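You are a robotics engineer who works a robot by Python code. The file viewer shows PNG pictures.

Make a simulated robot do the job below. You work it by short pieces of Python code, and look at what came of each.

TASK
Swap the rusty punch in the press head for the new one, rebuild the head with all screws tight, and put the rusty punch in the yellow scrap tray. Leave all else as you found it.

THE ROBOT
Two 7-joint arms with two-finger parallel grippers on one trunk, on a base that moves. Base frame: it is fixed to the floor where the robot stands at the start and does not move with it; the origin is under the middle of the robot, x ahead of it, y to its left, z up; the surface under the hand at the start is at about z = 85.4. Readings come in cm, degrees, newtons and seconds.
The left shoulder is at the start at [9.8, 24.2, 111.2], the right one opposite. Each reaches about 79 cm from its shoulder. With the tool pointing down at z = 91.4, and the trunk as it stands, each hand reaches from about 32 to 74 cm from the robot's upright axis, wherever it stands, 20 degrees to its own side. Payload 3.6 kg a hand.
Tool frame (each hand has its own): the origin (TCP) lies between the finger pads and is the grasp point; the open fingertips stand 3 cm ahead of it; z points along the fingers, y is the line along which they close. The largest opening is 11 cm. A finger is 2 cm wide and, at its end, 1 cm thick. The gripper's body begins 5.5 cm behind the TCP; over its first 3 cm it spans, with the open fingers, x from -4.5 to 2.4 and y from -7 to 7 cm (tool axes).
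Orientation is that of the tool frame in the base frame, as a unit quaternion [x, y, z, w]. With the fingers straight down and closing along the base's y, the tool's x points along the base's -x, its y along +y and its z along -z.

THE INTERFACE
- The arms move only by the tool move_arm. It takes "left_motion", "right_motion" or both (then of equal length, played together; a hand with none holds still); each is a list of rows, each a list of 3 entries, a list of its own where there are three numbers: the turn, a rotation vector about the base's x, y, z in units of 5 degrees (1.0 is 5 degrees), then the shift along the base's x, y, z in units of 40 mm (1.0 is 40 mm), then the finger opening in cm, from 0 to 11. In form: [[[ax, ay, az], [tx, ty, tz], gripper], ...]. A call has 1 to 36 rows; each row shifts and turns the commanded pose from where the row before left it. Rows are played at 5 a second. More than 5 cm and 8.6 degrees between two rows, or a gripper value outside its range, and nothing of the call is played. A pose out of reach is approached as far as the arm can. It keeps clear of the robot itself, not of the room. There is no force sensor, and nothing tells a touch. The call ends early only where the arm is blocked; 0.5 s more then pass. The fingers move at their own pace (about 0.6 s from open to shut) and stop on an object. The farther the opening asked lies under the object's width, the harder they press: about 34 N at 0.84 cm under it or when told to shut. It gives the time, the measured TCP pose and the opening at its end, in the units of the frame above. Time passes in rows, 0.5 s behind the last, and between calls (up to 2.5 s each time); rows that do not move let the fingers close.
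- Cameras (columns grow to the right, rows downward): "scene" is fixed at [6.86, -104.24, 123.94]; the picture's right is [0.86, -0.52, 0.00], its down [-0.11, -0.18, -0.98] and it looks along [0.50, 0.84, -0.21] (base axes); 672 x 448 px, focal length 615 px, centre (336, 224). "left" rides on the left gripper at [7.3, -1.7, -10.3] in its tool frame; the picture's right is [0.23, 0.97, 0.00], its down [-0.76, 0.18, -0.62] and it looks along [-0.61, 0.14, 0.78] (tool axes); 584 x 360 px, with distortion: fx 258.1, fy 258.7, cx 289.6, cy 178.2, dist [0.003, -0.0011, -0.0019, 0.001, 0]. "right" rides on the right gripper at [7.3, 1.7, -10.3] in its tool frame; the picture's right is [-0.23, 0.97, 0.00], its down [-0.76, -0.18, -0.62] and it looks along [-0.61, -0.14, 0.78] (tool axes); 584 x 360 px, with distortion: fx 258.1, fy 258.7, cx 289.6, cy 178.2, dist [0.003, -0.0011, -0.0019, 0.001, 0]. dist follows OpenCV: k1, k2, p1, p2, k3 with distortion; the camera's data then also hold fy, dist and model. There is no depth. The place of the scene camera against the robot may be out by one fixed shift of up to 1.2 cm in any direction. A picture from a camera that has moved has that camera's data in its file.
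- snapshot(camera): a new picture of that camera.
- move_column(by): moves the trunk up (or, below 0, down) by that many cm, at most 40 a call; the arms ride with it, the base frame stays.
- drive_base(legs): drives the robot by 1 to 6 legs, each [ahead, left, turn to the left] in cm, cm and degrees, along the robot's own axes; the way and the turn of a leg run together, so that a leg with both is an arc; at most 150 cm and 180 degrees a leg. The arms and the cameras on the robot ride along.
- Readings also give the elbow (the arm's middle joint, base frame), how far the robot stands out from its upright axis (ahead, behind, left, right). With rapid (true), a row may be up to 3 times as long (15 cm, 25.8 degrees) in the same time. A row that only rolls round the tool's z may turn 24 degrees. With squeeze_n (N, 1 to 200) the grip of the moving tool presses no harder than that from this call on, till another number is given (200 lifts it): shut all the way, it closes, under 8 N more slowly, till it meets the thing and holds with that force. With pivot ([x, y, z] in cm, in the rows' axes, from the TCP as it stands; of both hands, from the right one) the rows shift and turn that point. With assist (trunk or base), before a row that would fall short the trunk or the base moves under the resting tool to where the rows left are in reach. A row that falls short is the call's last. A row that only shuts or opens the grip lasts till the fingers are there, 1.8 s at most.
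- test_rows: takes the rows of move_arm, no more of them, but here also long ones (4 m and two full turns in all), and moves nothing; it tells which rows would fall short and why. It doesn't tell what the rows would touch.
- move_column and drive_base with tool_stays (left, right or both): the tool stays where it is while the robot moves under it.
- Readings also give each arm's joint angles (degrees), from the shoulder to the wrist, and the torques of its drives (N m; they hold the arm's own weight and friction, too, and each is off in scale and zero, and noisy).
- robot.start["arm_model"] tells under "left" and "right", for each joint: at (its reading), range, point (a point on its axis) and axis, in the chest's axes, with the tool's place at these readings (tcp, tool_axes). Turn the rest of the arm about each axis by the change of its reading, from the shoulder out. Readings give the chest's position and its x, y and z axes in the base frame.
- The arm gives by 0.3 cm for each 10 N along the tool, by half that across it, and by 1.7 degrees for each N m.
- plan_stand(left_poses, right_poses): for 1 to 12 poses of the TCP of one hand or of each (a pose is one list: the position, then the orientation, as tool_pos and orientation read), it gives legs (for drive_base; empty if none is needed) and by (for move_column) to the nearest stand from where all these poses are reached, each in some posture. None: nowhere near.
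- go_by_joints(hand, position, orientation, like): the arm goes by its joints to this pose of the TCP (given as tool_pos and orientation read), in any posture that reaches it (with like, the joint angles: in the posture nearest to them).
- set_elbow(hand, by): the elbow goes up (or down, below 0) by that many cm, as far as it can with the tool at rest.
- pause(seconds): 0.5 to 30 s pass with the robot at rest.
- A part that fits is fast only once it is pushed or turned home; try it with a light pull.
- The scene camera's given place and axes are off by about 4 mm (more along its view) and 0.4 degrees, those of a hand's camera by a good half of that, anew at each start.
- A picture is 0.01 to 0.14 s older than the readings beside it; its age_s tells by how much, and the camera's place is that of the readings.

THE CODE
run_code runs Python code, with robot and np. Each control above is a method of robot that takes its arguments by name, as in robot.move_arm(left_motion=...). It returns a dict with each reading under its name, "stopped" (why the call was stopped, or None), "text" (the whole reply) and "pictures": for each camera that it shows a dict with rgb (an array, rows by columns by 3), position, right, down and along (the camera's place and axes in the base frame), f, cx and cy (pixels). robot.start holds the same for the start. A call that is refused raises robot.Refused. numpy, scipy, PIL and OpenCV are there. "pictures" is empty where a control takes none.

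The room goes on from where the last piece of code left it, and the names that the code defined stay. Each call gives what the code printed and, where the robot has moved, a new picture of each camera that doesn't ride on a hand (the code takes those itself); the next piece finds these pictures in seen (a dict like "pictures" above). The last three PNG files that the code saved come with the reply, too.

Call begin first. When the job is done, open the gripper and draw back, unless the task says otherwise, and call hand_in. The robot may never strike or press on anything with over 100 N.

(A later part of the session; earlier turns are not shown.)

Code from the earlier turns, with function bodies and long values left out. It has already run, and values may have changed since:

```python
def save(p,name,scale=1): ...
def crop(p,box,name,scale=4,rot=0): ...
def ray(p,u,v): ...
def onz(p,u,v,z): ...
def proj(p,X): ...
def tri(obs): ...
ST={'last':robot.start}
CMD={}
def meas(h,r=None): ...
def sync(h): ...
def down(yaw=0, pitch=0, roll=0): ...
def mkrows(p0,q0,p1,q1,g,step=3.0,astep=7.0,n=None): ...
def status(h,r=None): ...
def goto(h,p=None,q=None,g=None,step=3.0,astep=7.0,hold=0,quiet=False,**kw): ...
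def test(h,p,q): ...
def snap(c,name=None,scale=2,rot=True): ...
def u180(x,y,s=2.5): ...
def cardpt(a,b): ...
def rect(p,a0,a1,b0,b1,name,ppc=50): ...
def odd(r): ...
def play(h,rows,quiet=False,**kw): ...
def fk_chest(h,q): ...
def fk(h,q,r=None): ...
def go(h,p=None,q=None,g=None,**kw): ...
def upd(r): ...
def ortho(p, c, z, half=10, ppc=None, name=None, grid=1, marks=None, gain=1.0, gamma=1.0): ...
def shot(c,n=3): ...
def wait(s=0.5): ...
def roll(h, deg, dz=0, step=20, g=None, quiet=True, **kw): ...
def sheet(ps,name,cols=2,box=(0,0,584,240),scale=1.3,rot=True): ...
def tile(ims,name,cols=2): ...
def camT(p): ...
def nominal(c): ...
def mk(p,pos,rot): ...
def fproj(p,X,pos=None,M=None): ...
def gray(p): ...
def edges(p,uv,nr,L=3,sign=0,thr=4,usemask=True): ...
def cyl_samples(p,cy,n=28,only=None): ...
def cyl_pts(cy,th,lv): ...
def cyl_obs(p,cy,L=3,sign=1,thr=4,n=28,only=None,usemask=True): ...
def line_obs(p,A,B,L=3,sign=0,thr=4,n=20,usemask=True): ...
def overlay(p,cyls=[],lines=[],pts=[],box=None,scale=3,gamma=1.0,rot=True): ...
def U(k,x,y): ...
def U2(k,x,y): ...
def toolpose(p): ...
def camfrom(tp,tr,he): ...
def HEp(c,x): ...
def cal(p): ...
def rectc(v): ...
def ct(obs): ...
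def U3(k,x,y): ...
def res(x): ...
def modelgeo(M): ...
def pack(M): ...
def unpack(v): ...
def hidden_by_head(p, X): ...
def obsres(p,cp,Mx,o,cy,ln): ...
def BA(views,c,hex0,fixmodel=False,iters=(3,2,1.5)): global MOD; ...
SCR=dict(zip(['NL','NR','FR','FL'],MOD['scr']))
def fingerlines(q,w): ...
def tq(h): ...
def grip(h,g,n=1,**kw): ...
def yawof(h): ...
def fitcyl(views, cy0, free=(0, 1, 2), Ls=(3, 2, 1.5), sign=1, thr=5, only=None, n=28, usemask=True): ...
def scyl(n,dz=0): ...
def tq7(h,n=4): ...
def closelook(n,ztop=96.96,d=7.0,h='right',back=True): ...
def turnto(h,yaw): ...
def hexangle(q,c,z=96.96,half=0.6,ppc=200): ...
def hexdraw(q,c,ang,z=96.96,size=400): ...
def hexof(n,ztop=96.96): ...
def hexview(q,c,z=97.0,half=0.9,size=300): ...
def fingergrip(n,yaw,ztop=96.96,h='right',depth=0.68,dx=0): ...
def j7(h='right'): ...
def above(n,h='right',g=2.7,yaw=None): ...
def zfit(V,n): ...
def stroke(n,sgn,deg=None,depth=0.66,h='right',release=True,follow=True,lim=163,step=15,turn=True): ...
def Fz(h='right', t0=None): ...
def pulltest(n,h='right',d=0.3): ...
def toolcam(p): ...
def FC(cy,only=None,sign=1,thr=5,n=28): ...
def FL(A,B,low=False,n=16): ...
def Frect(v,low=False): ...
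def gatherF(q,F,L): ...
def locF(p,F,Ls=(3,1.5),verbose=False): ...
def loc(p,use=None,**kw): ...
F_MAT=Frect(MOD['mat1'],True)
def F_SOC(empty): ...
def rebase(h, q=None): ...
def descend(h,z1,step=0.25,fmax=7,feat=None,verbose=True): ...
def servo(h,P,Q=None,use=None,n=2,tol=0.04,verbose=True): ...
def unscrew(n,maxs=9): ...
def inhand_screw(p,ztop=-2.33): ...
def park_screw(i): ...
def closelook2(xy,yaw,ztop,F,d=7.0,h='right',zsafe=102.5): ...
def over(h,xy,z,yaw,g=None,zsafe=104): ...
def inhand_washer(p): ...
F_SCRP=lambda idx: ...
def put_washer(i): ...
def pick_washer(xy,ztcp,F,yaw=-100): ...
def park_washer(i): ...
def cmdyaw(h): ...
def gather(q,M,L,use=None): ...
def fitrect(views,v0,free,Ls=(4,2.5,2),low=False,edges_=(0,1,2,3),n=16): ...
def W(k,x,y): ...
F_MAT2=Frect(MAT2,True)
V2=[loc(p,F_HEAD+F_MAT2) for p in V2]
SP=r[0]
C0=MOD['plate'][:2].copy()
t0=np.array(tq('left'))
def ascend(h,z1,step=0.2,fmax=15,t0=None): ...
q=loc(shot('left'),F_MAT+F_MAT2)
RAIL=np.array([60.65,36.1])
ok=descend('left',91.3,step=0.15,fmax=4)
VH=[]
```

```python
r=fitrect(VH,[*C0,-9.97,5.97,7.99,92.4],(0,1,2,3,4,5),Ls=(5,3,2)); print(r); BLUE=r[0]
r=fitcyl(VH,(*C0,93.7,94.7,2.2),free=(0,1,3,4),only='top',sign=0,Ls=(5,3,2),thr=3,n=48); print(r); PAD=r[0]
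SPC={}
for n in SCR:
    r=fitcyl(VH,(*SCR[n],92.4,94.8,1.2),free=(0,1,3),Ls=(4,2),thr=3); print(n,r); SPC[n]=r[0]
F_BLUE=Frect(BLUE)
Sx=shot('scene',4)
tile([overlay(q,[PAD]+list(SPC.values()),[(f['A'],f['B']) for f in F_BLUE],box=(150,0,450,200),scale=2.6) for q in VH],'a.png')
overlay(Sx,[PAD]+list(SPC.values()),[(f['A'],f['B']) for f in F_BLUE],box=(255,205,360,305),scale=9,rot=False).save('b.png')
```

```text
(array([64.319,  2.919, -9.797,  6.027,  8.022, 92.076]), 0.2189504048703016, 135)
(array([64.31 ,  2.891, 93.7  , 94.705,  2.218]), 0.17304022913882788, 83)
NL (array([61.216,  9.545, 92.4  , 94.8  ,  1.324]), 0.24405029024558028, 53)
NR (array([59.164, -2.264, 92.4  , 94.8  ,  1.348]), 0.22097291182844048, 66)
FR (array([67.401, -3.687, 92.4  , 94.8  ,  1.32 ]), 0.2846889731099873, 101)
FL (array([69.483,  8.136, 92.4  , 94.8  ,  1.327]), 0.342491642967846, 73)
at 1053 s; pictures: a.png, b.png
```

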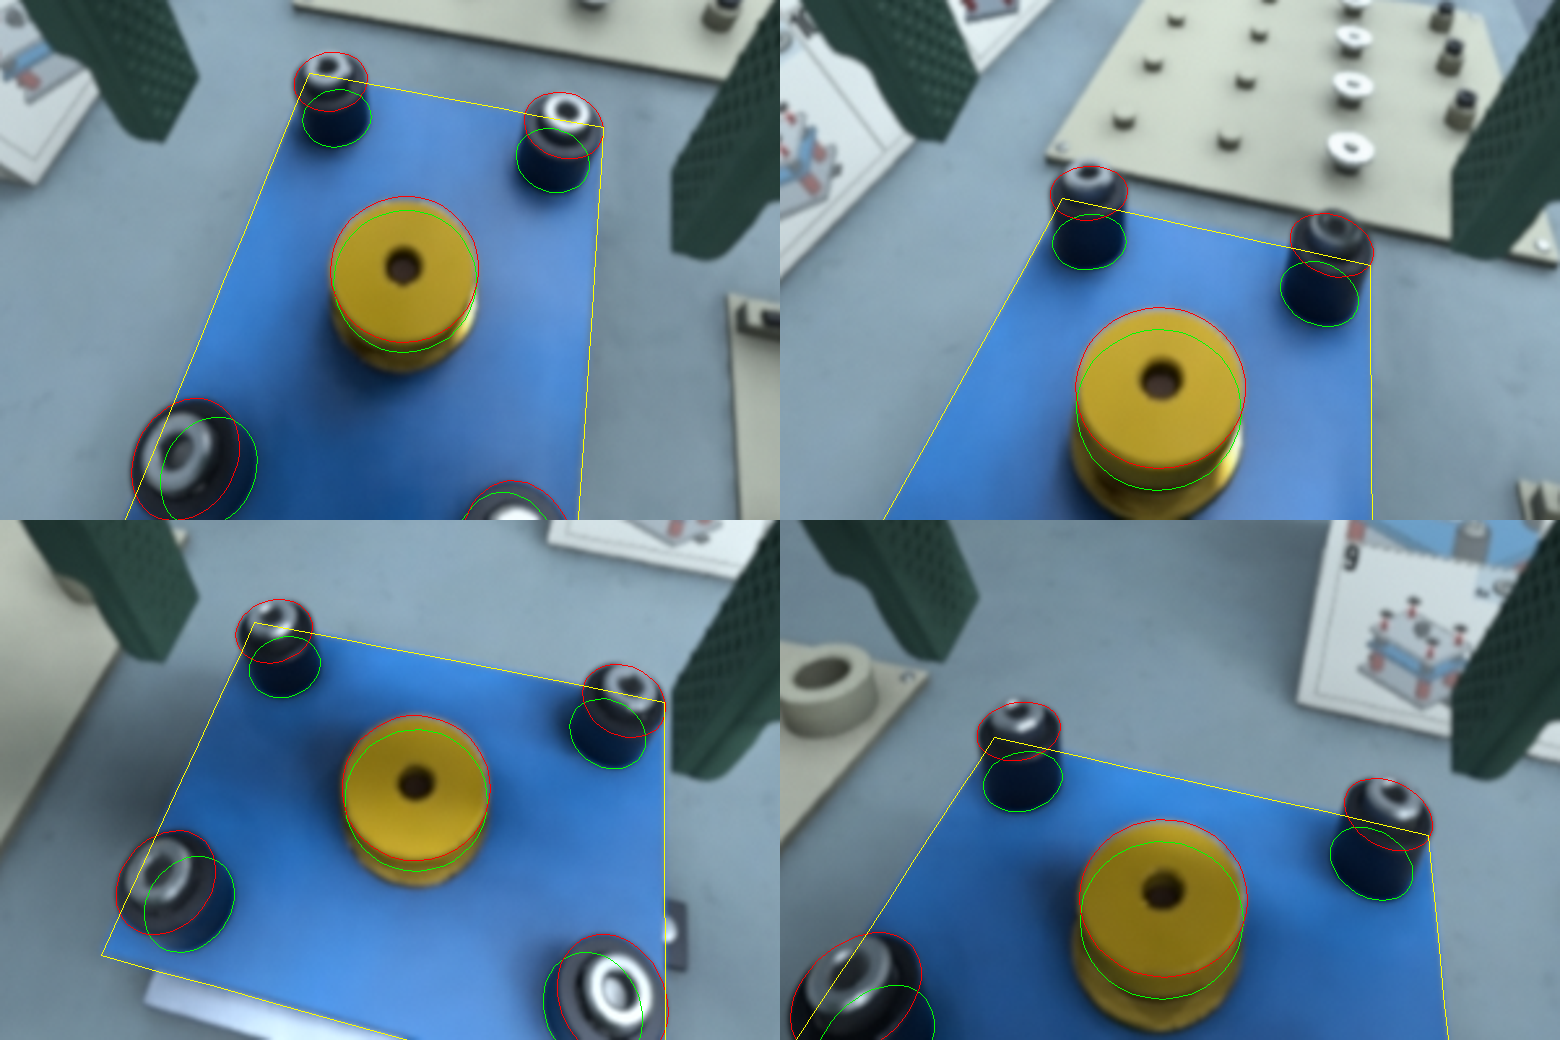

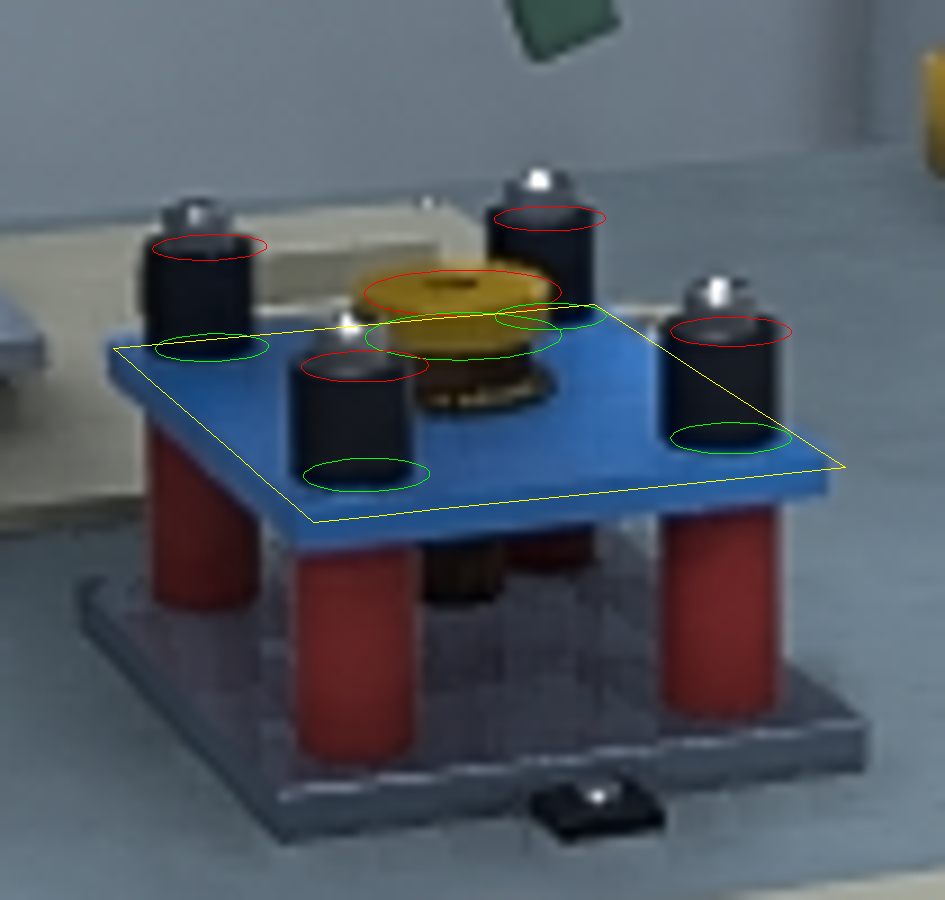

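```python
F_OPEN=F_BLUE+[FC((*SPC[n][:2],92.2,94.8,1.31),thr=3) for n in SPC]+F_MAT+F_MAT2
goto('left',[*C0,104],down(-10),quiet=True); turnto('left',-100)
goto('left',[*PAD[:2],99],down(-100),g=6,quiet=True); wait()
q=servo('left',[*PAD[:2],98.5],down(-100),use=F_OPEN,n=1)
goto('left',[*PAD[:2],96.8],step=1,quiet=True); wait()
q=servo('left',[*PAD[:2],96.8],down(-100),use=F_OPEN,n=2)
t0=np.array(tq('left')); grip('left',4.9,quiet=True); grip('left',0,squeeze_n=15); wait(1); print(Fz('left',t0),ST['last']['left_width'])
qa=loc(shot('left'),F_OPEN,verbose=True)
ok=ascend('left',98.4,0.3,6,t0)
goto('left',[*PAD[:2],102],step=1); wait()
qb=loc(shot('left'),F_OPEN)
tile([overlay(x_,box=(180,0,400,200),scale=3.3) for x_ in (qa,qb)],'a.png')
crop(shot('scene',4),(255,195,360,305),'b.png',8)
```

```text
servo err [ 0.205  0.049 -0.611] [0.443 0.066 0.028]
 servo err [-0.024  0.031  0.075] [-0.019  0.244  0.053]
 servo err [-0.009  0.029 -0.121] [0.025 0.267 0.045]
 servo err [-0.077 -0.038  0.043] [-0.258 -0.118  0.022]
 servo err [0.078 0.    0.026] [ 0.184 -0.023  0.042]
left t=1062.8 pos [64.28  2.88 96.93] err [ 0.048 -0.011  0.156] rerr [-0.065 -0.082  0.064] w 4.37 stopped None
[ 1.482 -0.312  1.286] 4.37
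loc d [ 0.023 -0.031 -0.079  0.048  0.003 -0.088] n 72 tool [64.263  2.907 96.788]
   97.07 [64.19  2.97 97.08] [ 0.3 -0.5 -0.8] 4.37
   97.37 [64.38  2.88 97.48] [ 0.2 -0.4 -0.9] 4.37
   97.67 [64.31  2.83 97.55] [ 0.4 -0.5 -0.8] 4.37
   97.97 [64.49  2.82 98.01] [ 0.5 -0.6 -1.1] 4.37
   98.27 [64.37  2.73 98.23] [ 0.3 -0.7 -1.1] 4.37
   98.4 [64.43  2.88 98.44] [ 0.2 -0.5 -0.8] 4.37
left t=1068.2 pos [ 64.19   3.05 102.03] err [-0.12   0.159  0.03 ] rerr [-0.051  0.079  0.064] w 4.37 stopped None
at 1069 s; pictures: scene, a.png, b.png
```

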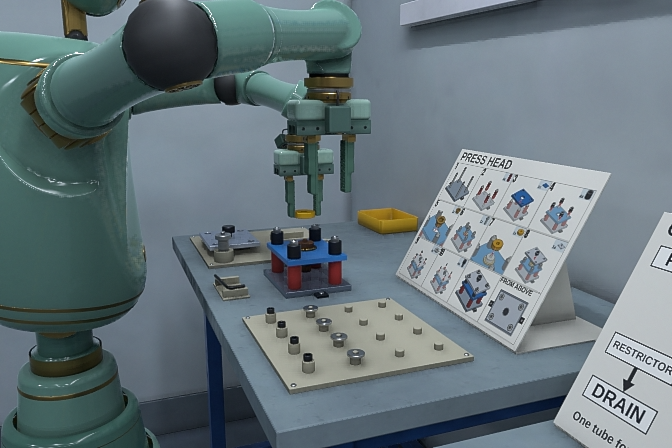

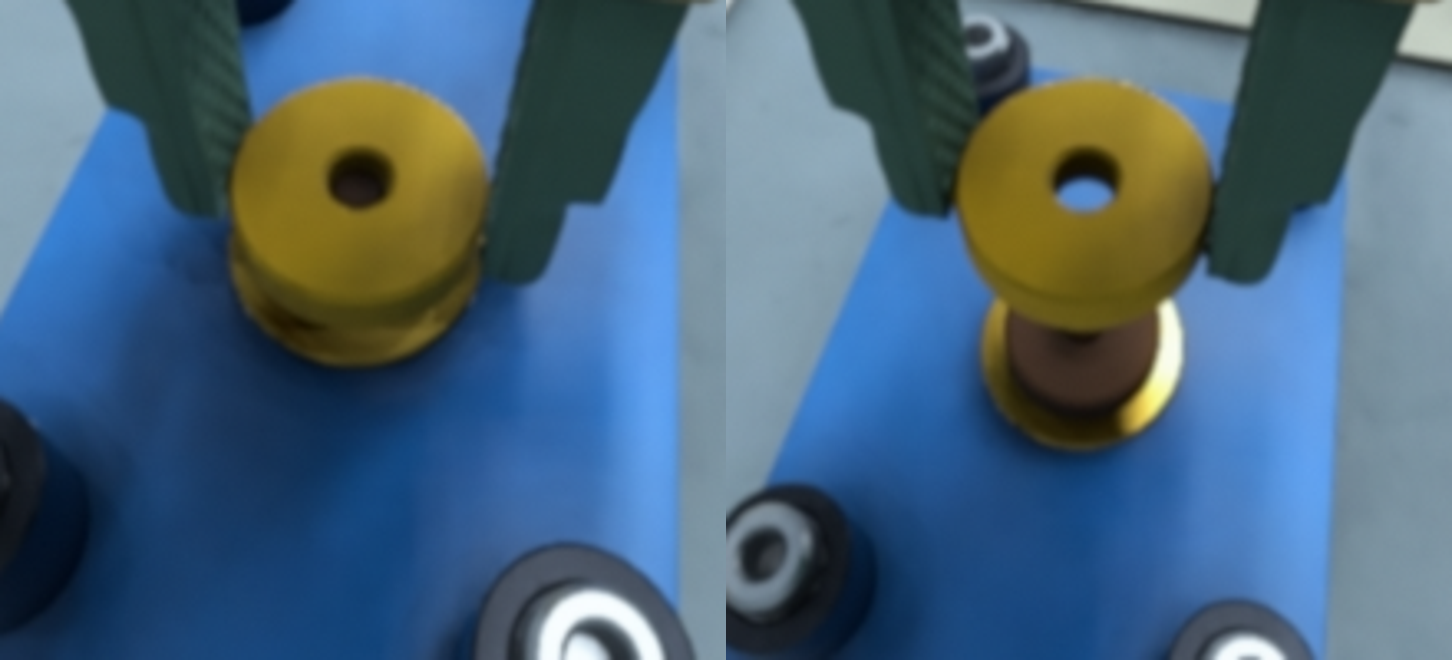

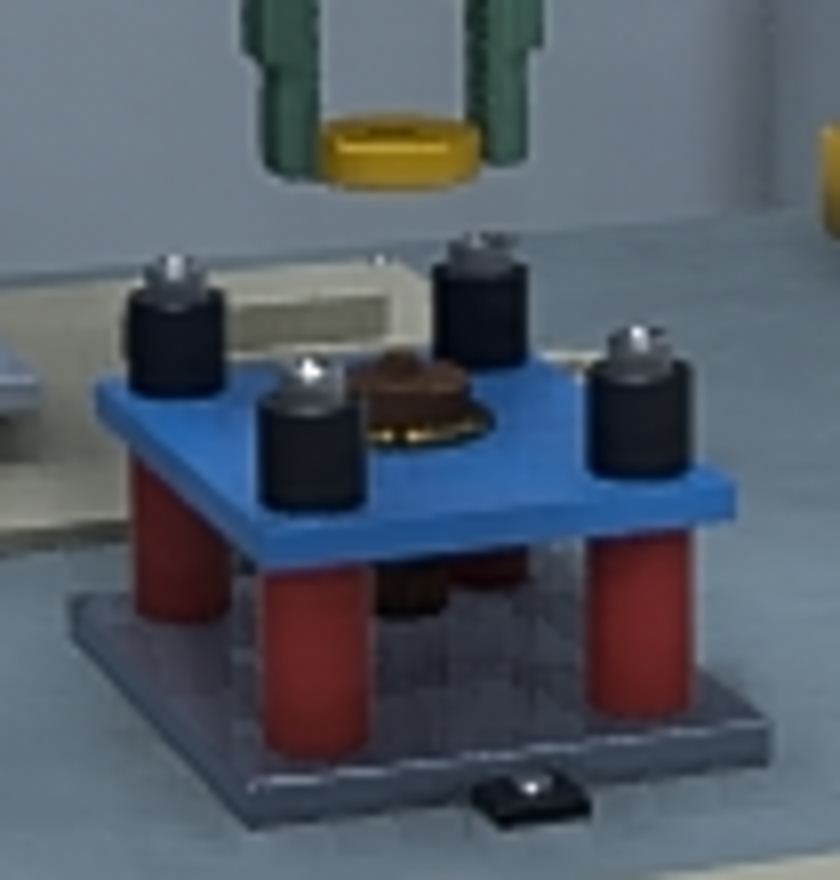

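```python
PADP=np.array([68.0,22.6])
goto('left',[*PADP,102],step=2,quiet=True); goto('left',[*PADP,90.2],step=2,quiet=True)
ok=descend('left',88.5,step=0.15,fmax=2.5); assert not ok
qp=loc(shot('left'),F_MAT2,verbose=True)
grip('left',6,quiet=True); goto('left',[*PADP,94],step=1.5,quiet=True); goto('left',[*PADP,102],quiet=True)
VP=[]
for P,Q in [([*C0,101],down(-100,0)),([*C0,101],down(-100,20)),([*C0,101],down(-10,0))]:
    goto('left',P,Q,g=7,quiet=True); wait(); VP.append(loc(shot('left'),F_OPEN))
r=fitcyl(VP,(*C0,92.5,93.5,1.7),free=(0,1,3,4),sign=1,Ls=(4,3,2),thr=3,n=40); print('head',r); RP=r[0]
r=fitcyl(VP,(*C0,92.15,92.5,2.3),free=(0,1,3,4),sign=0,Ls=(4,3,2),thr=3,n=40); print('bush',r); BUSH=r[0]
tile([overlay(q,[RP,BUSH],box=(200,10,380,170),scale=3) for q in VP]+[overlay(q,box=(200,10,380,170),scale=3) for q in VP],'a.png',3)
```

```text
90.05 90.06 [-0.6, 0.6, 1.5]
   89.9 89.97 [-0.5, 0.7, 1.3]
   89.75 89.78 [-0.7, 0.7, 1.5]
   89.6 89.61 [-0.6, 0.8, 2.0]
   89.45 89.49 [-0.3, 0.4, 1.0]
   89.3 89.29 [-0.5, 0.5, 0.7]
   89.15 89.02 [-0.3, 0.6, 0.9]
   89.0 88.97 [-0.6, 0.8, 2.8]
  contact [0.3 0.  2.1]
loc d [ 0.004  0.056 -0.05   0.018  0.026  0.03 ] n 13 tool [68.156 22.612 88.959]
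head (array([64.32 ,  2.957, 92.5  , 93.443,  1.775]), 0.19721084375409226, 100)
bush (array([64.309,  2.848, 92.15 , 92.428,  2.362]), 0.34523522353686215, 101)
at 1089 s; pictures: scene, a.png
```

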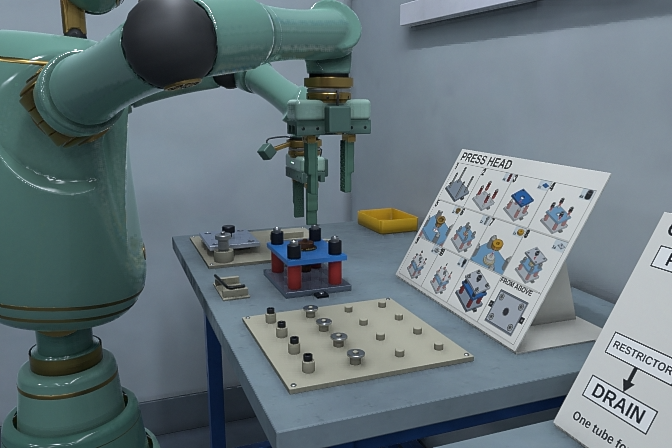

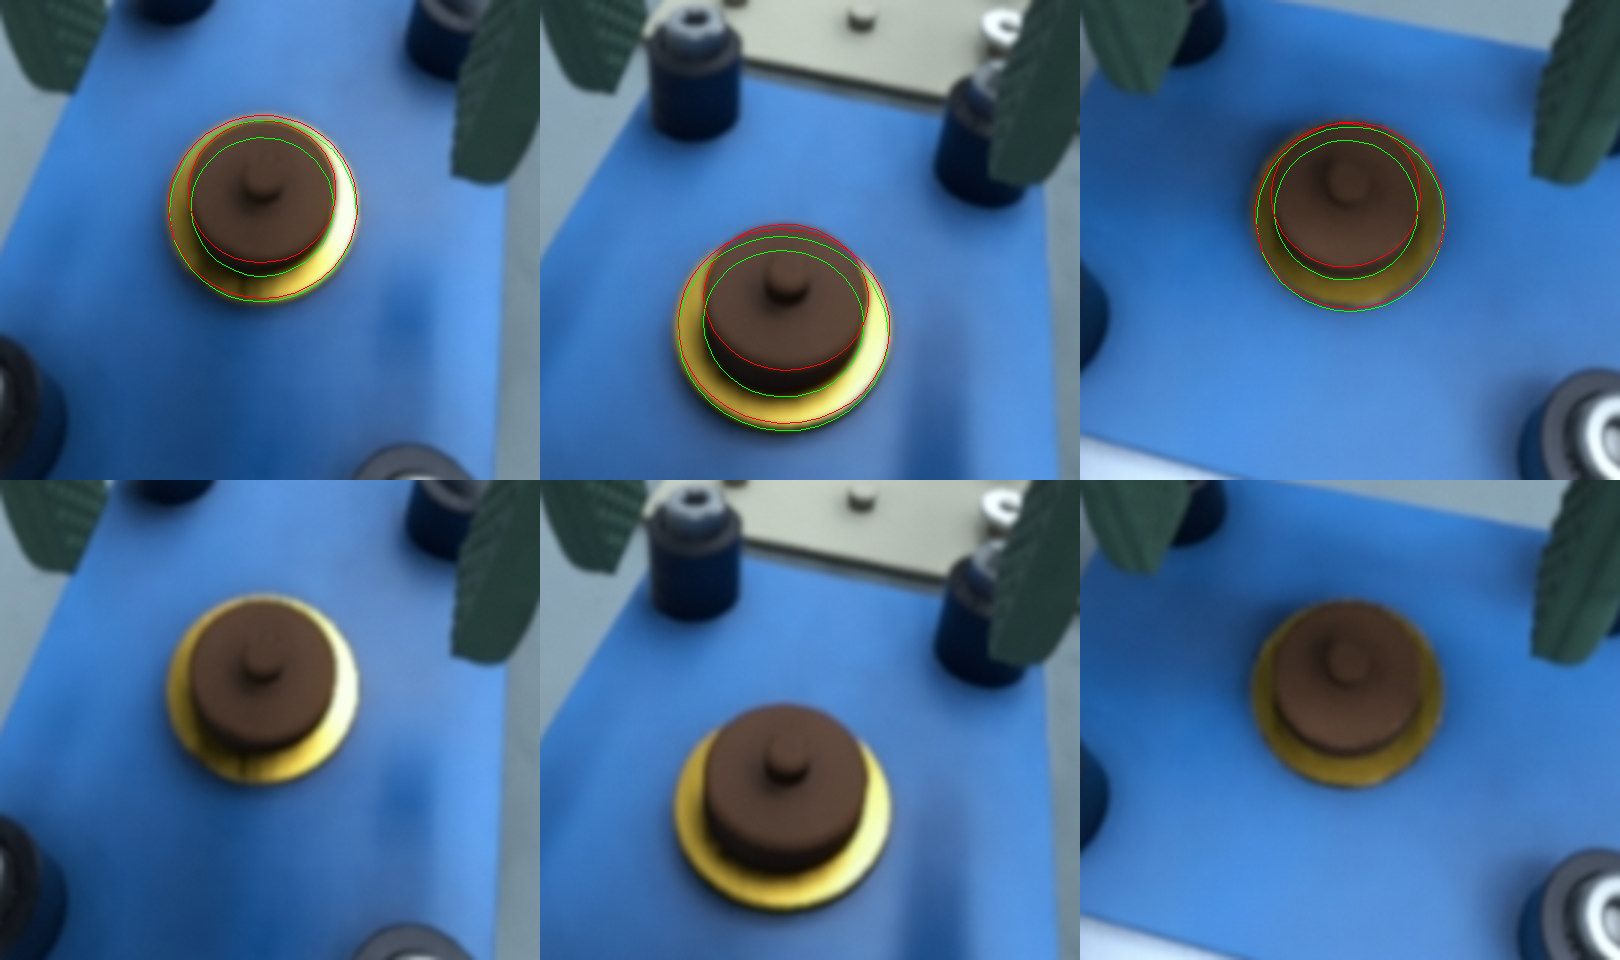

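```python
turnto('left',-100); CP=np.array([64.32,2.92])
goto('left',[*CP,97],down(-100),g=5,quiet=True); wait()
q=servo('left',[*CP,96.6],down(-100),use=F_OPEN,n=1)
q=servo('left',[*CP,95.62],down(-100),use=F_OPEN,n=3)
t0=np.array(tq('left')); grip('left',4.0,quiet=True); grip('left',0,squeeze_n=200); wait(1); print(Fz('left',t0),ST['last']['left_width'])
qa=loc(shot('left'),F_OPEN,verbose=True)
ok=ascend('left',97.4,0.3,8,t0)
qb=loc(shot('left'),F_OPEN)
tile([overlay(x_,[BUSH],box=(180,0,400,200),scale=3.3) for x_ in (qa,qb)],'a.png')
crop(shot('scene',4),(255,195,360,305),'b.png',8)
```

```text
servo err [ 0.027  0.08  -0.434] [-0.107 -0.06  -0.004]
 servo err [-0.068 -0.033 -0.035] [-0.16  -0.053  0.01 ]
 servo err [-0.069 -0.034 -1.015] [-0.156 -0.048 -0.003]
 servo err [ 0.044 -0.105  0.06 ] [-0.139 -0.116  0.006]
 servo err [ 0.016 -0.038 -0.002] [ 0.055  0.326 -0.076]
left t=1096.8 pos [64.19  2.93 95.75] err [-0.114 -0.028  0.128] rerr [0.026 0.003 0.108] w 3.51 stopped None
[ 0.2   -0.144 -1.68 ] 3.51
loc d [ 0.012  0.03  -0.05  -0.004  0.011 -0.037] n 71 tool [64.28   2.974 95.616]
   95.92 [64.28  2.99 95.97] [ 0.1 -0.1 -2.9] 3.51
   96.22 [64.3   2.94 96.26] [ 0.2 -0.8 -4.5] 3.51
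   96.52 [64.38  2.92 96.54] [ 0.5 -0.7 -4.2] 3.51
   96.82 [64.42  2.89 96.75] [-0.3  0.5 -2.3] 3.51
   97.12 [64.48  2.91 97.1 ] [-1.   0.2 -3.6] 3.51
   97.4 [64.3   2.87 97.33] [ 0.1 -0.4 -3.4] 3.51
at 1103 s; pictures: scene, a.png, b.png
```

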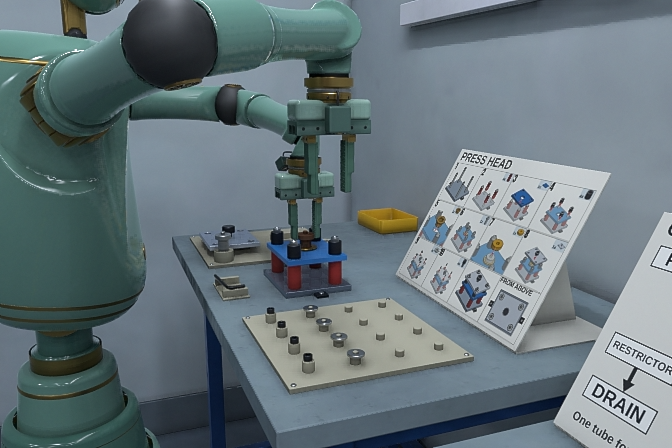

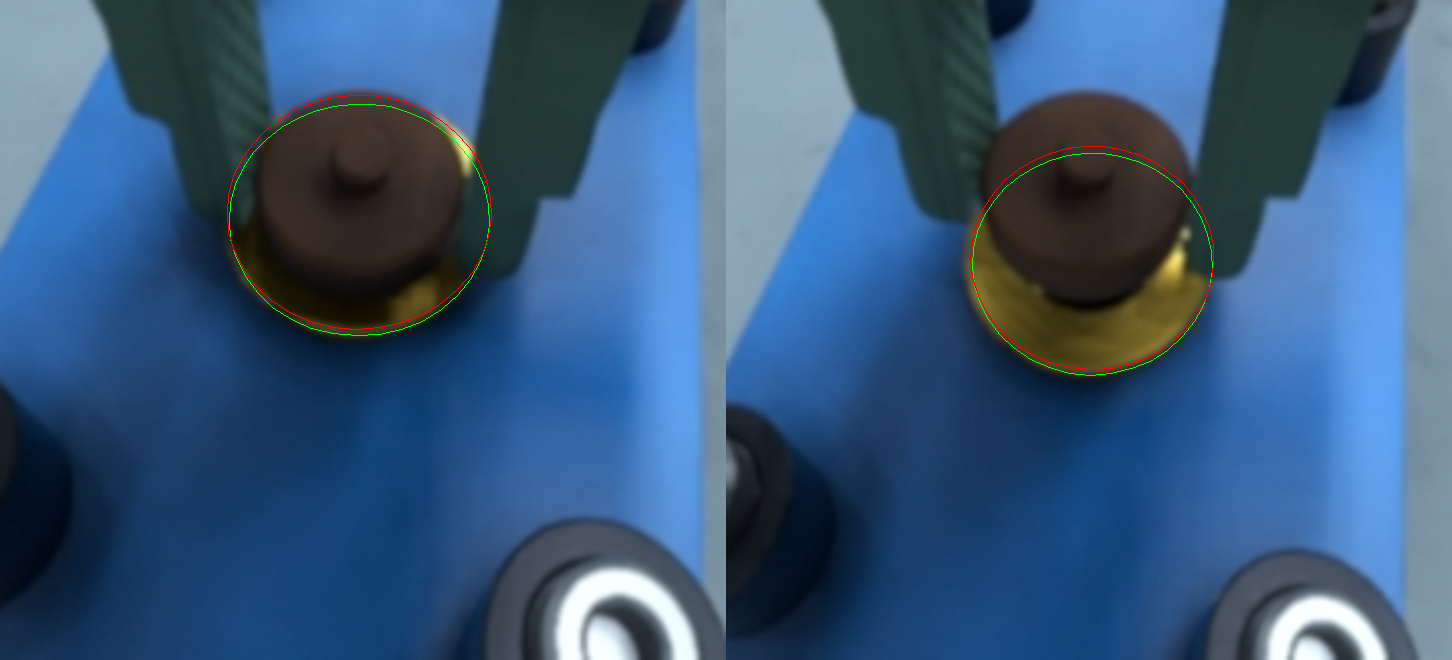

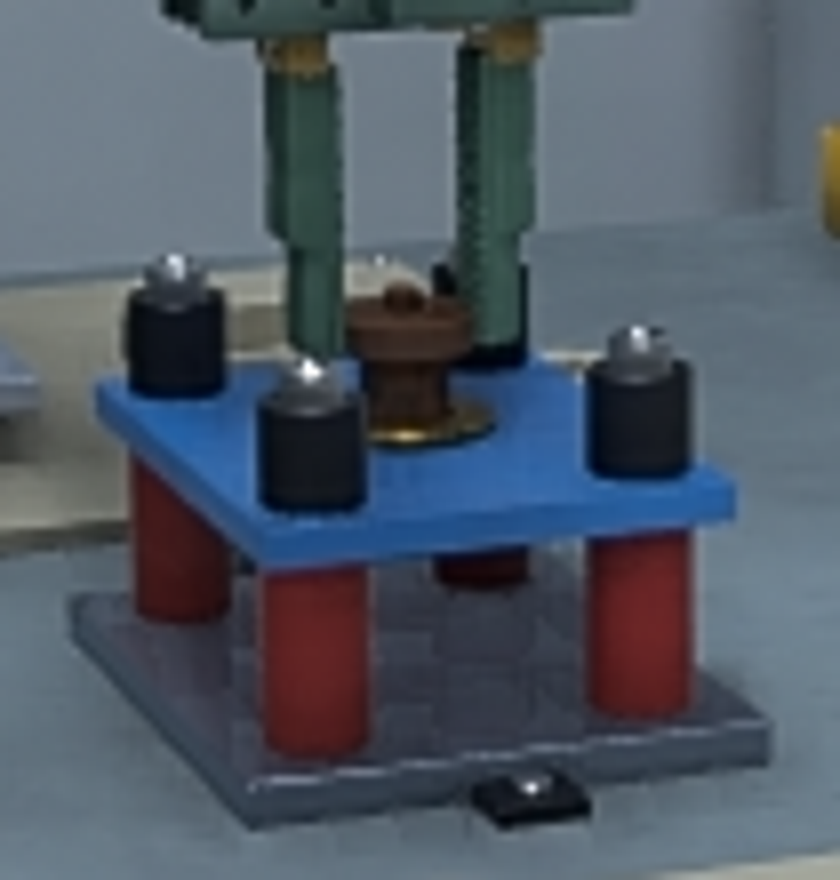

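```python
ok=ascend('left',101.6,0.5,8,t0); assert ok
goto('left',[*CP,106],step=1.5); wait()
qb=loc(shot('left'),F_OPEN)
overlay(qb,[BUSH],box=(180,0,400,200),scale=4).save('a.png')
Sx=shot('scene',4); crop(Sx,(255,180,360,290),'b.png',8)
```

```text
97.9 [64.24  2.86 97.88] [ 0.2 -0.  -2.7] 3.51
   98.4 [64.32  2.98 98.4 ] [-0. -0. -3.] 3.51
   98.9 [64.38  2.91 99.05] [ 0.2 -0.5 -3.6] 3.51
   99.4 [64.36  2.88 99.35] [-0.4 -0.  -2.8] 3.51
   99.9 [ 64.35   2.83 100.02] [-0.4  0.4 -2.7] 3.51
   100.4 [ 64.29   2.88 100.32] [ 0.  -0.4 -3. ] 3.51
   100.9 [ 64.35   2.97 100.87] [-0.2 -0.1 -2.8] 3.51
   101.4 [ 64.32   2.9  101.33] [-0.3  0.1 -3. ] 3.51
   101.6 [ 64.45   2.92 101.56] [-0.  -0.7 -3.9] 3.51
left t=1108.9 pos [ 64.61   2.81 105.97] err [ 0.29 -0.11 -0.03] rerr [-0.062 -0.071  0.108] w 3.51 stopped None
at 1109 s; pictures: scene, a.png, b.png
```

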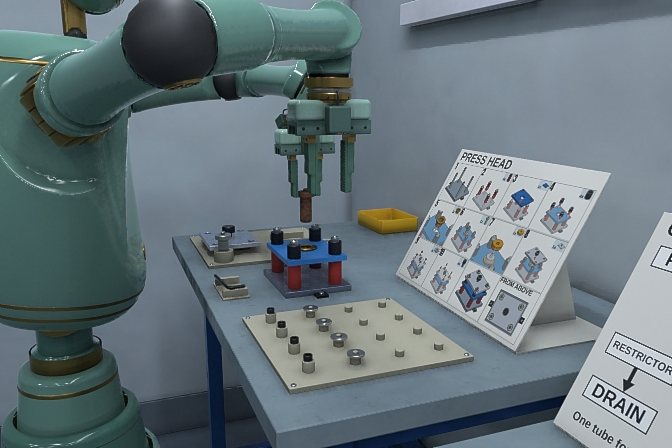

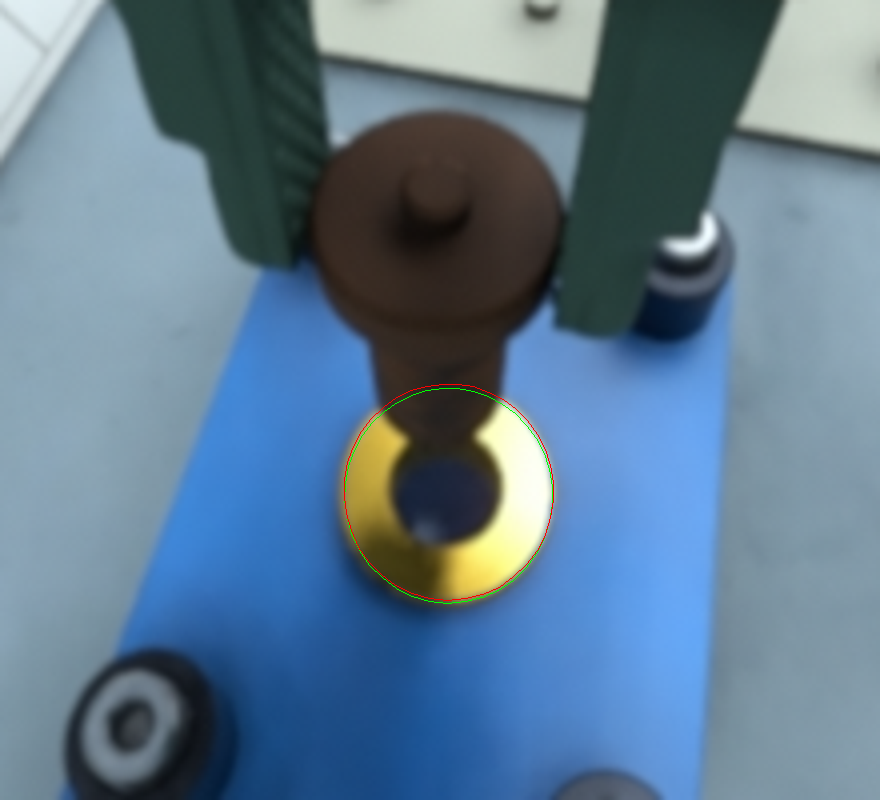

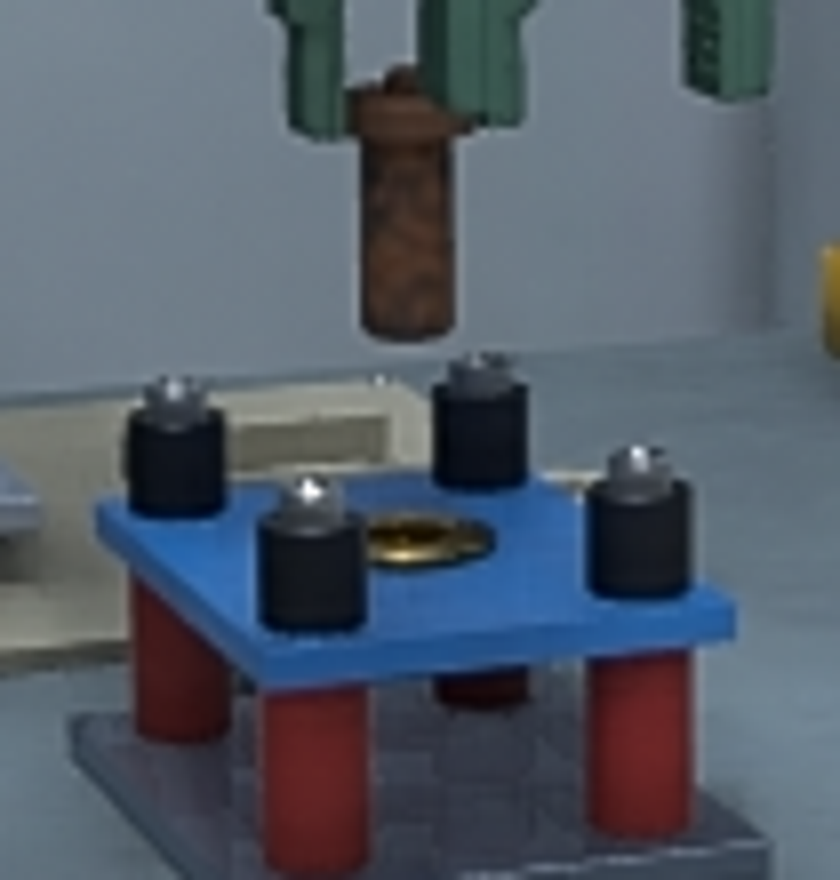

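```python
def tqmean(h,n=3):
    v=[]
    for i in range(n): wait(); v.append(tq(h))
    return np.mean(v,0)
def insert(h,z1,step=0.25,fmax=4,t0=None,klat=0.008,flat=1.5,verbose=True):
    t0=tqmean(h) if t0 is None else t0; lat=np.zeros(2); ok=True
    while CMD[h][0][2]>z1+1e-3:
        d=min(step,CMD[h][0][2]-z1); play(h,[[[0,0,0],[lat[0]/4,lat[1]/4,-d/4],CMD[h][2]]],quiet=True); F=Fz(h,t0)
        if verbose: print('  ',CMD[h][0].round(2),meas(h)[0],F.round(1))
        lat=np.clip(F[:2]*klat,-.06,.06) if np.linalg.norm(F[:2])>flat else np.zeros(2)
        if F[2]>fmax:
            wait(); F2=Fz(h,t0)
            if F2[2]>fmax*0.7: print('  contact',F2.round(1),meas(h)[0]); return False
    return True
off=np.array([0.04,-0.04]); T=SP[:2]-off
goto('left',[*T,106],step=2,quiet=True); goto('left',[*T,99.5],step=2,quiet=True); wait()
q=loc(shot('left'),F_MAT2+F_OPEN); print('socket',fitcyl([q],SP,free=(0,1),only='fulltop',Ls=(3,2),thr=3,n=40))
F_SP=[FC((*SP[:2],85.8,88.15,2.25),sign=0,thr=3,n=40)]
print(fitcyl(V2+[q],F_SP[0]['cy'],free=(0,1,3),sign=0,Ls=(3,2),thr=3,n=40))
q=servo('left',[*T,99.5],down(-100),use=F_MAT2+F_OPEN,n=1)
ims=[overlay(q,[SP,F_SP[0]['cy']],box=(180,0,400,200),scale=3.3)]
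goto('left',[*T,96.9],step=1,quiet=True); wait()
q=servo('left',[*T,96.9],down(-100),use=F_MAT2+F_OPEN,n=2)
ims.append(overlay(q,[SP,F_SP[0]['cy']],box=(180,0,400,200),scale=3.3)); tile(ims,'a.png')
ok=insert('left',93.5)
```

```text
socket (array([78.615, 20.745, 86.   , 88.154,  1.25 ]), 0.061054248126980556, 25)
(array([78.623, 20.686, 85.8  , 88.15 ,  2.205]), 0.2610953586577242, 169)
 servo err [-0.098  0.017  0.079] [ 0.068  0.275 -0.173]
 servo err [ 0.008  0.023 -0.131] [ 0.017  0.241 -0.089]
 servo err [-0.009 -0.101  0.011] [ 0.141  0.23  -0.054]
 servo err [0.002 0.023 0.034] [-0.134 -0.161 -0.123]
   [78.53 20.74 96.62] [78.59 20.69 96.57] [-0.9  0.3  0.8]
   [78.53 20.74 96.37] [78.38 20.76 96.25] [ 0.1 -0.2 -0.2]
   [78.53 20.74 96.12] [78.55 20.74 96.2 ] [ 1.2 -0.   2.8]
   [78.53 20.74 95.87] [78.61 20.87 95.83] [ 2.5 -1.7  1.4]
   [78.55 20.72 95.62] [78.52 20.85 95.58] [ 2.5 -0.2  1.3]
   [78.57 20.72 95.37] [78.57 20.77 95.4 ] [ 2.5 -1.  -0.2]
   [78.59 20.72 95.12] [78.59 20.7  95.13] [ 2.3 -1.3 -0.1]
   [78.61 20.7  94.87] [78.47 20.73 94.96] [ 3.4 -0.1  0.2]
   [78.63 20.7  94.62] [78.64 20.77 94.72] [-0.2  0.   0.1]
   [78.63 20.7  94.37] [78.6  20.65 94.42] [ 1.3 -0.8 -0.2]
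   [78.64 20.7  94.12] [78.49 20.66 94.09] [0.1 0.3 0.9]
   [78.64 20.7  93.87] [78.52 20.86 94.07] [0.5 0.1 4.3]
  contact [ 1.6 -0.4  4.5] [78.52 20.86 94.07]
at 1126 s; pictures: scene, a.png
```

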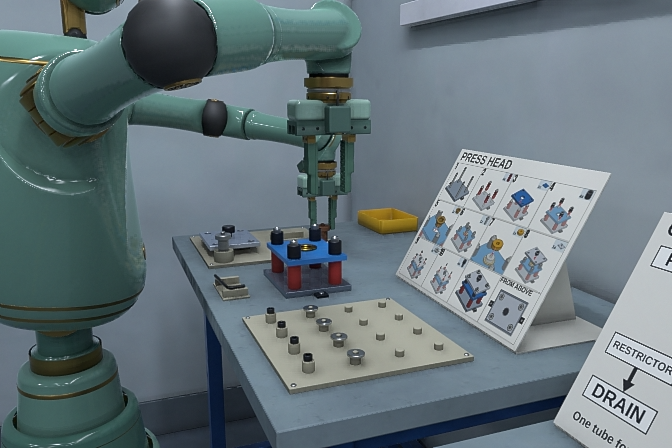

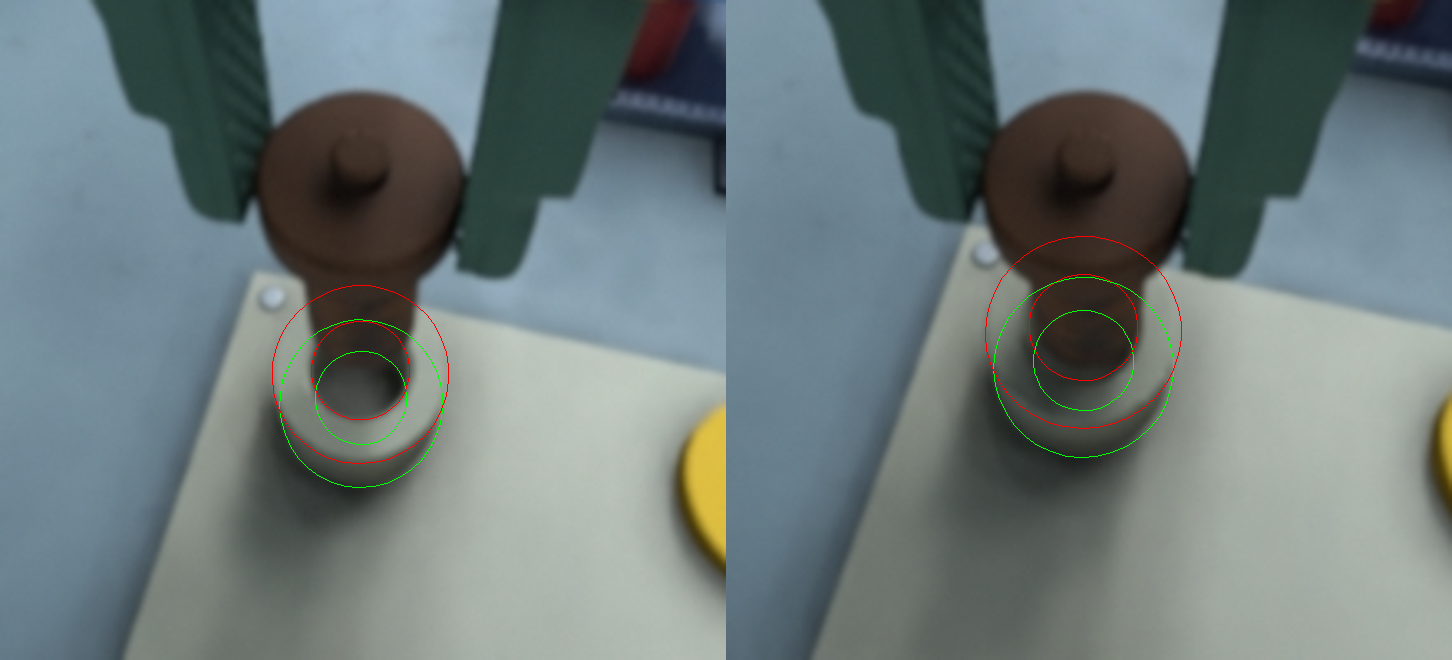

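```python
grip('left',5.5,quiet=True); goto('left',CMD['left'][0]+[0,0,4],step=1.5,quiet=True); wait()
qr=loc(shot('left'),F_MAT2+F_OPEN)
goto('left',[*T,103],quiet=True)
VB=[]
for P,Q in [([*C0,101],down(-100,0)),([*C0,101],down(-100,-12)),([*C0,101],down(-10,0)),([*C0,101],down(-190,0))]:
    if abs((Q*CMD['left'][1].inv()).as_rotvec(degrees=True)[2])>100: turnto('left',-190)
    goto('left',P,Q,g=7,quiet=True); wait(); VB.append(loc(shot('left'),F_OPEN))
r=fitcyl(VB,(*C0,91,92.45,1.25),free=(0,1,3,4),only='fulltop',sign=1,Ls=(4,3,2),thr=3,n=40); print('bore',r); BORE=r[0]
turnto('left',-100); goto('left',[*C0,103],down(-100),quiet=True)
VN=[]
for P,Q in [([55,24.9,103],down(-100)),([55,24.9,98.5],down(-100)),([55,24.9,98.5],down(-190))]:
    goto('left',P,Q,g=7,quiet=True); wait(); VN.append(loc(shot('left'),F_MAT2+F_OPEN))
r=fitcyl(VN+[V2[2],V2[3]],(55,24.9,90.9,91.9,1.75),free=(0,1,3,4),only='top',sign=0,Ls=(4,3,2),thr=3,n=40); print('new',r); NP=r[0]
tile([overlay(q,[BORE],box=(200,10,380,170),scale=2.2) for q in VB]+[overlay(q,[NP],box=(200,10,380,170),scale=2.2) for q in VN]+[overlay(qr,[(*SP[:2],90.9,91.9,1.77)],box=(200,10,380,170),scale=2.2)],'a.png',4)
```

```text
bore (array([64.362,  2.877, 91.   , 92.481,  1.276]), 0.23817353037811148, 144)
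new (array([54.941, 24.965, 90.9  , 92.339,  1.641]), 0.2527545041576279, 108)
at 1149 s; pictures: scene, a.png
```

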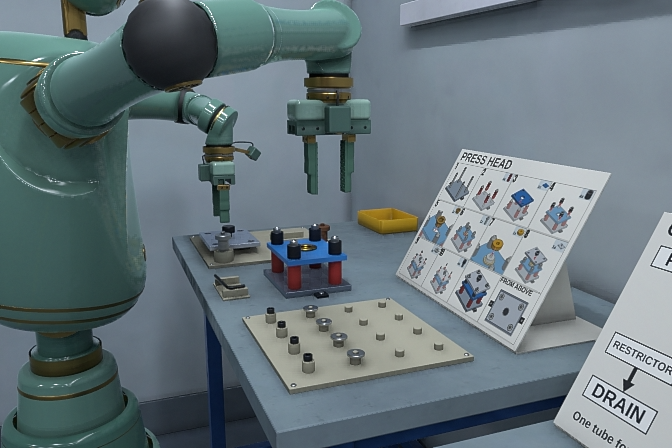

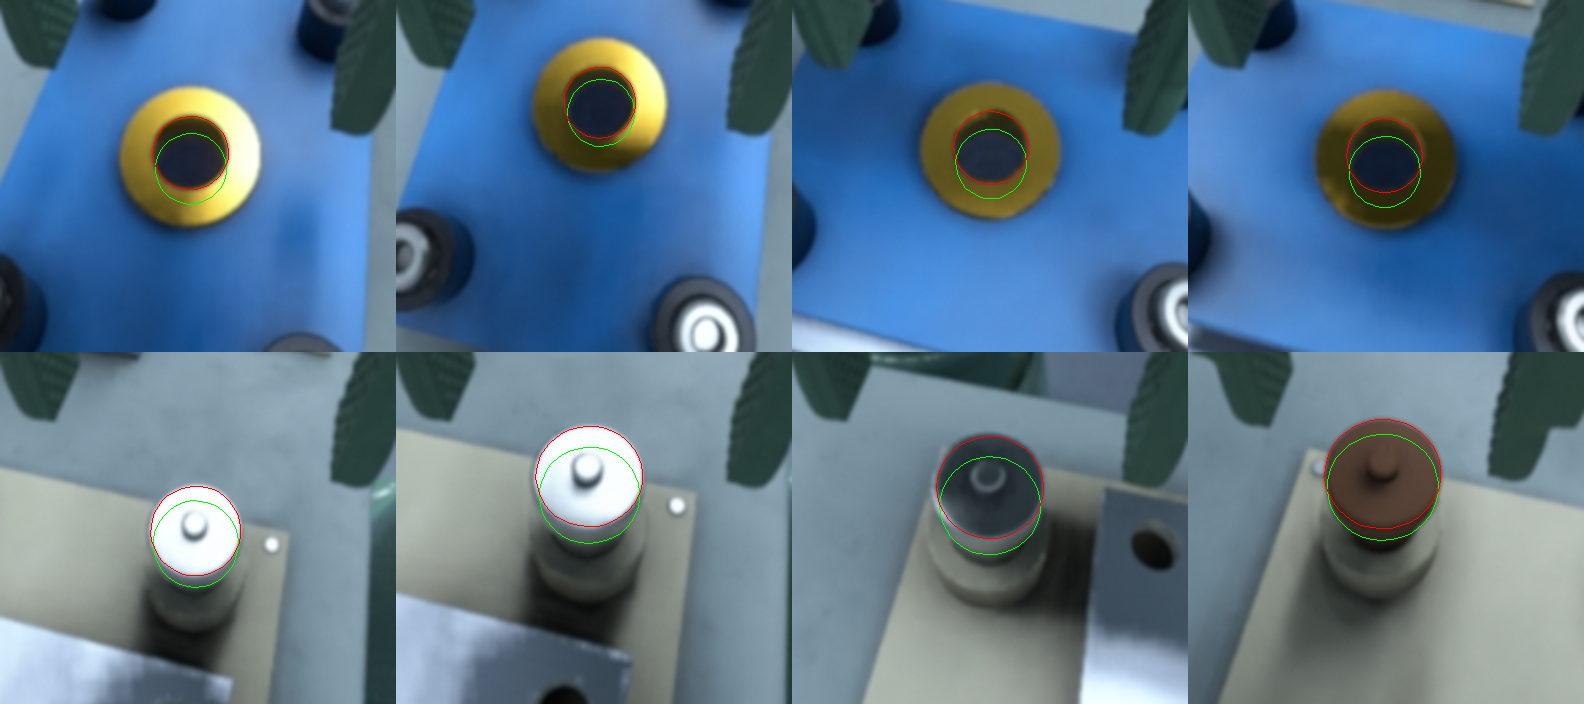

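```python
turnto('left',-100); NPc=np.array([54.96,24.88])
goto('left',[*NPc,96],down(-100),g=5,quiet=True); wait()
FN=F_MAT2+F_OPEN
q=servo('left',[*NPc,95.3],down(-100),use=FN,n=1)
q=servo('left',[*NPc,94.1],down(-100),use=FN,n=3)
t0=tqmean('left',2); grip('left',4.0,quiet=True); grip('left',0,squeeze_n=200); wait(1); print(Fz('left',t0),ST['last']['left_width'])
qn=loc(shot('left'),FN,verbose=True)
ok=ascend('left',97.0,0.4,8,t0); assert ok
goto('left',[*NPc,106],step=1.5); wait(); qm=shot('left')
tile([overlay(x_,box=(180,0,400,200),scale=2.4) for x_ in (qn,qm,qb)],'a.png',3)
crop(shot('scene',4),(180,150,290,270),'b.png',7)
```

```text
servo err [ 0.133 -0.006 -0.538] [0.315 0.013 0.195]
 servo err [-0.015  0.035 -0.147] [0.301 0.038 0.173]
 servo err [-0.023  0.048 -1.352] [0.303 0.022 0.147]
 servo err [ 0.013 -0.054 -0.039] [-0.208  0.254 -0.351]
 servo err [0.006 0.059 0.034] [-0.07  -0.16   0.024]
 servo err [ 0.003 -0.035  0.036] [-0.051 -0.135  0.014]
left t=1157.8 pos [55.09 25.14 94.17] err [0.133 0.225 0.106] rerr [-0.037  0.026  0.036] w 3.53 stopped None
[ 0.539  0.153 -0.833] 3.53
loc d [ 0.018 -0.064  0.03  -0.024 -0.01  -0.019] n 36 tool [55.074 24.967 94.2  ]
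   94.46 [55.03 24.94 94.34] [ 0.1 -0.5 -2.9] 3.53
   94.86 [54.97 24.9  95.08] [ 0.1 -0.6 -3.7] 3.53
   95.26 [54.94 24.95 95.35] [-0.1 -0.2 -2.3] 3.53
   95.66 [54.97 24.85 95.71] [ 0.2 -0.7 -3.8] 3.53
   96.06 [54.93 24.96 96.15] [-0.2 -0.  -2.2] 3.53
   96.46 [54.91 24.81 96.43] [ 0.  0. -3.] 3.53
   96.86 [54.99 24.98 96.9 ] [ 0.2 -0.2 -3.6] 3.53
   97.0 [54.99 24.9  97.05] [-0.1 -0.2 -2.7] 3.53
left t=1165.0 pos [ 54.71  24.99 106.24] err [-0.25  0.11  0.24] rerr [-0.023  0.188  0.036] w 3.53 stopped None
at 1166 s; pictures: scene, a.png, b.png
```

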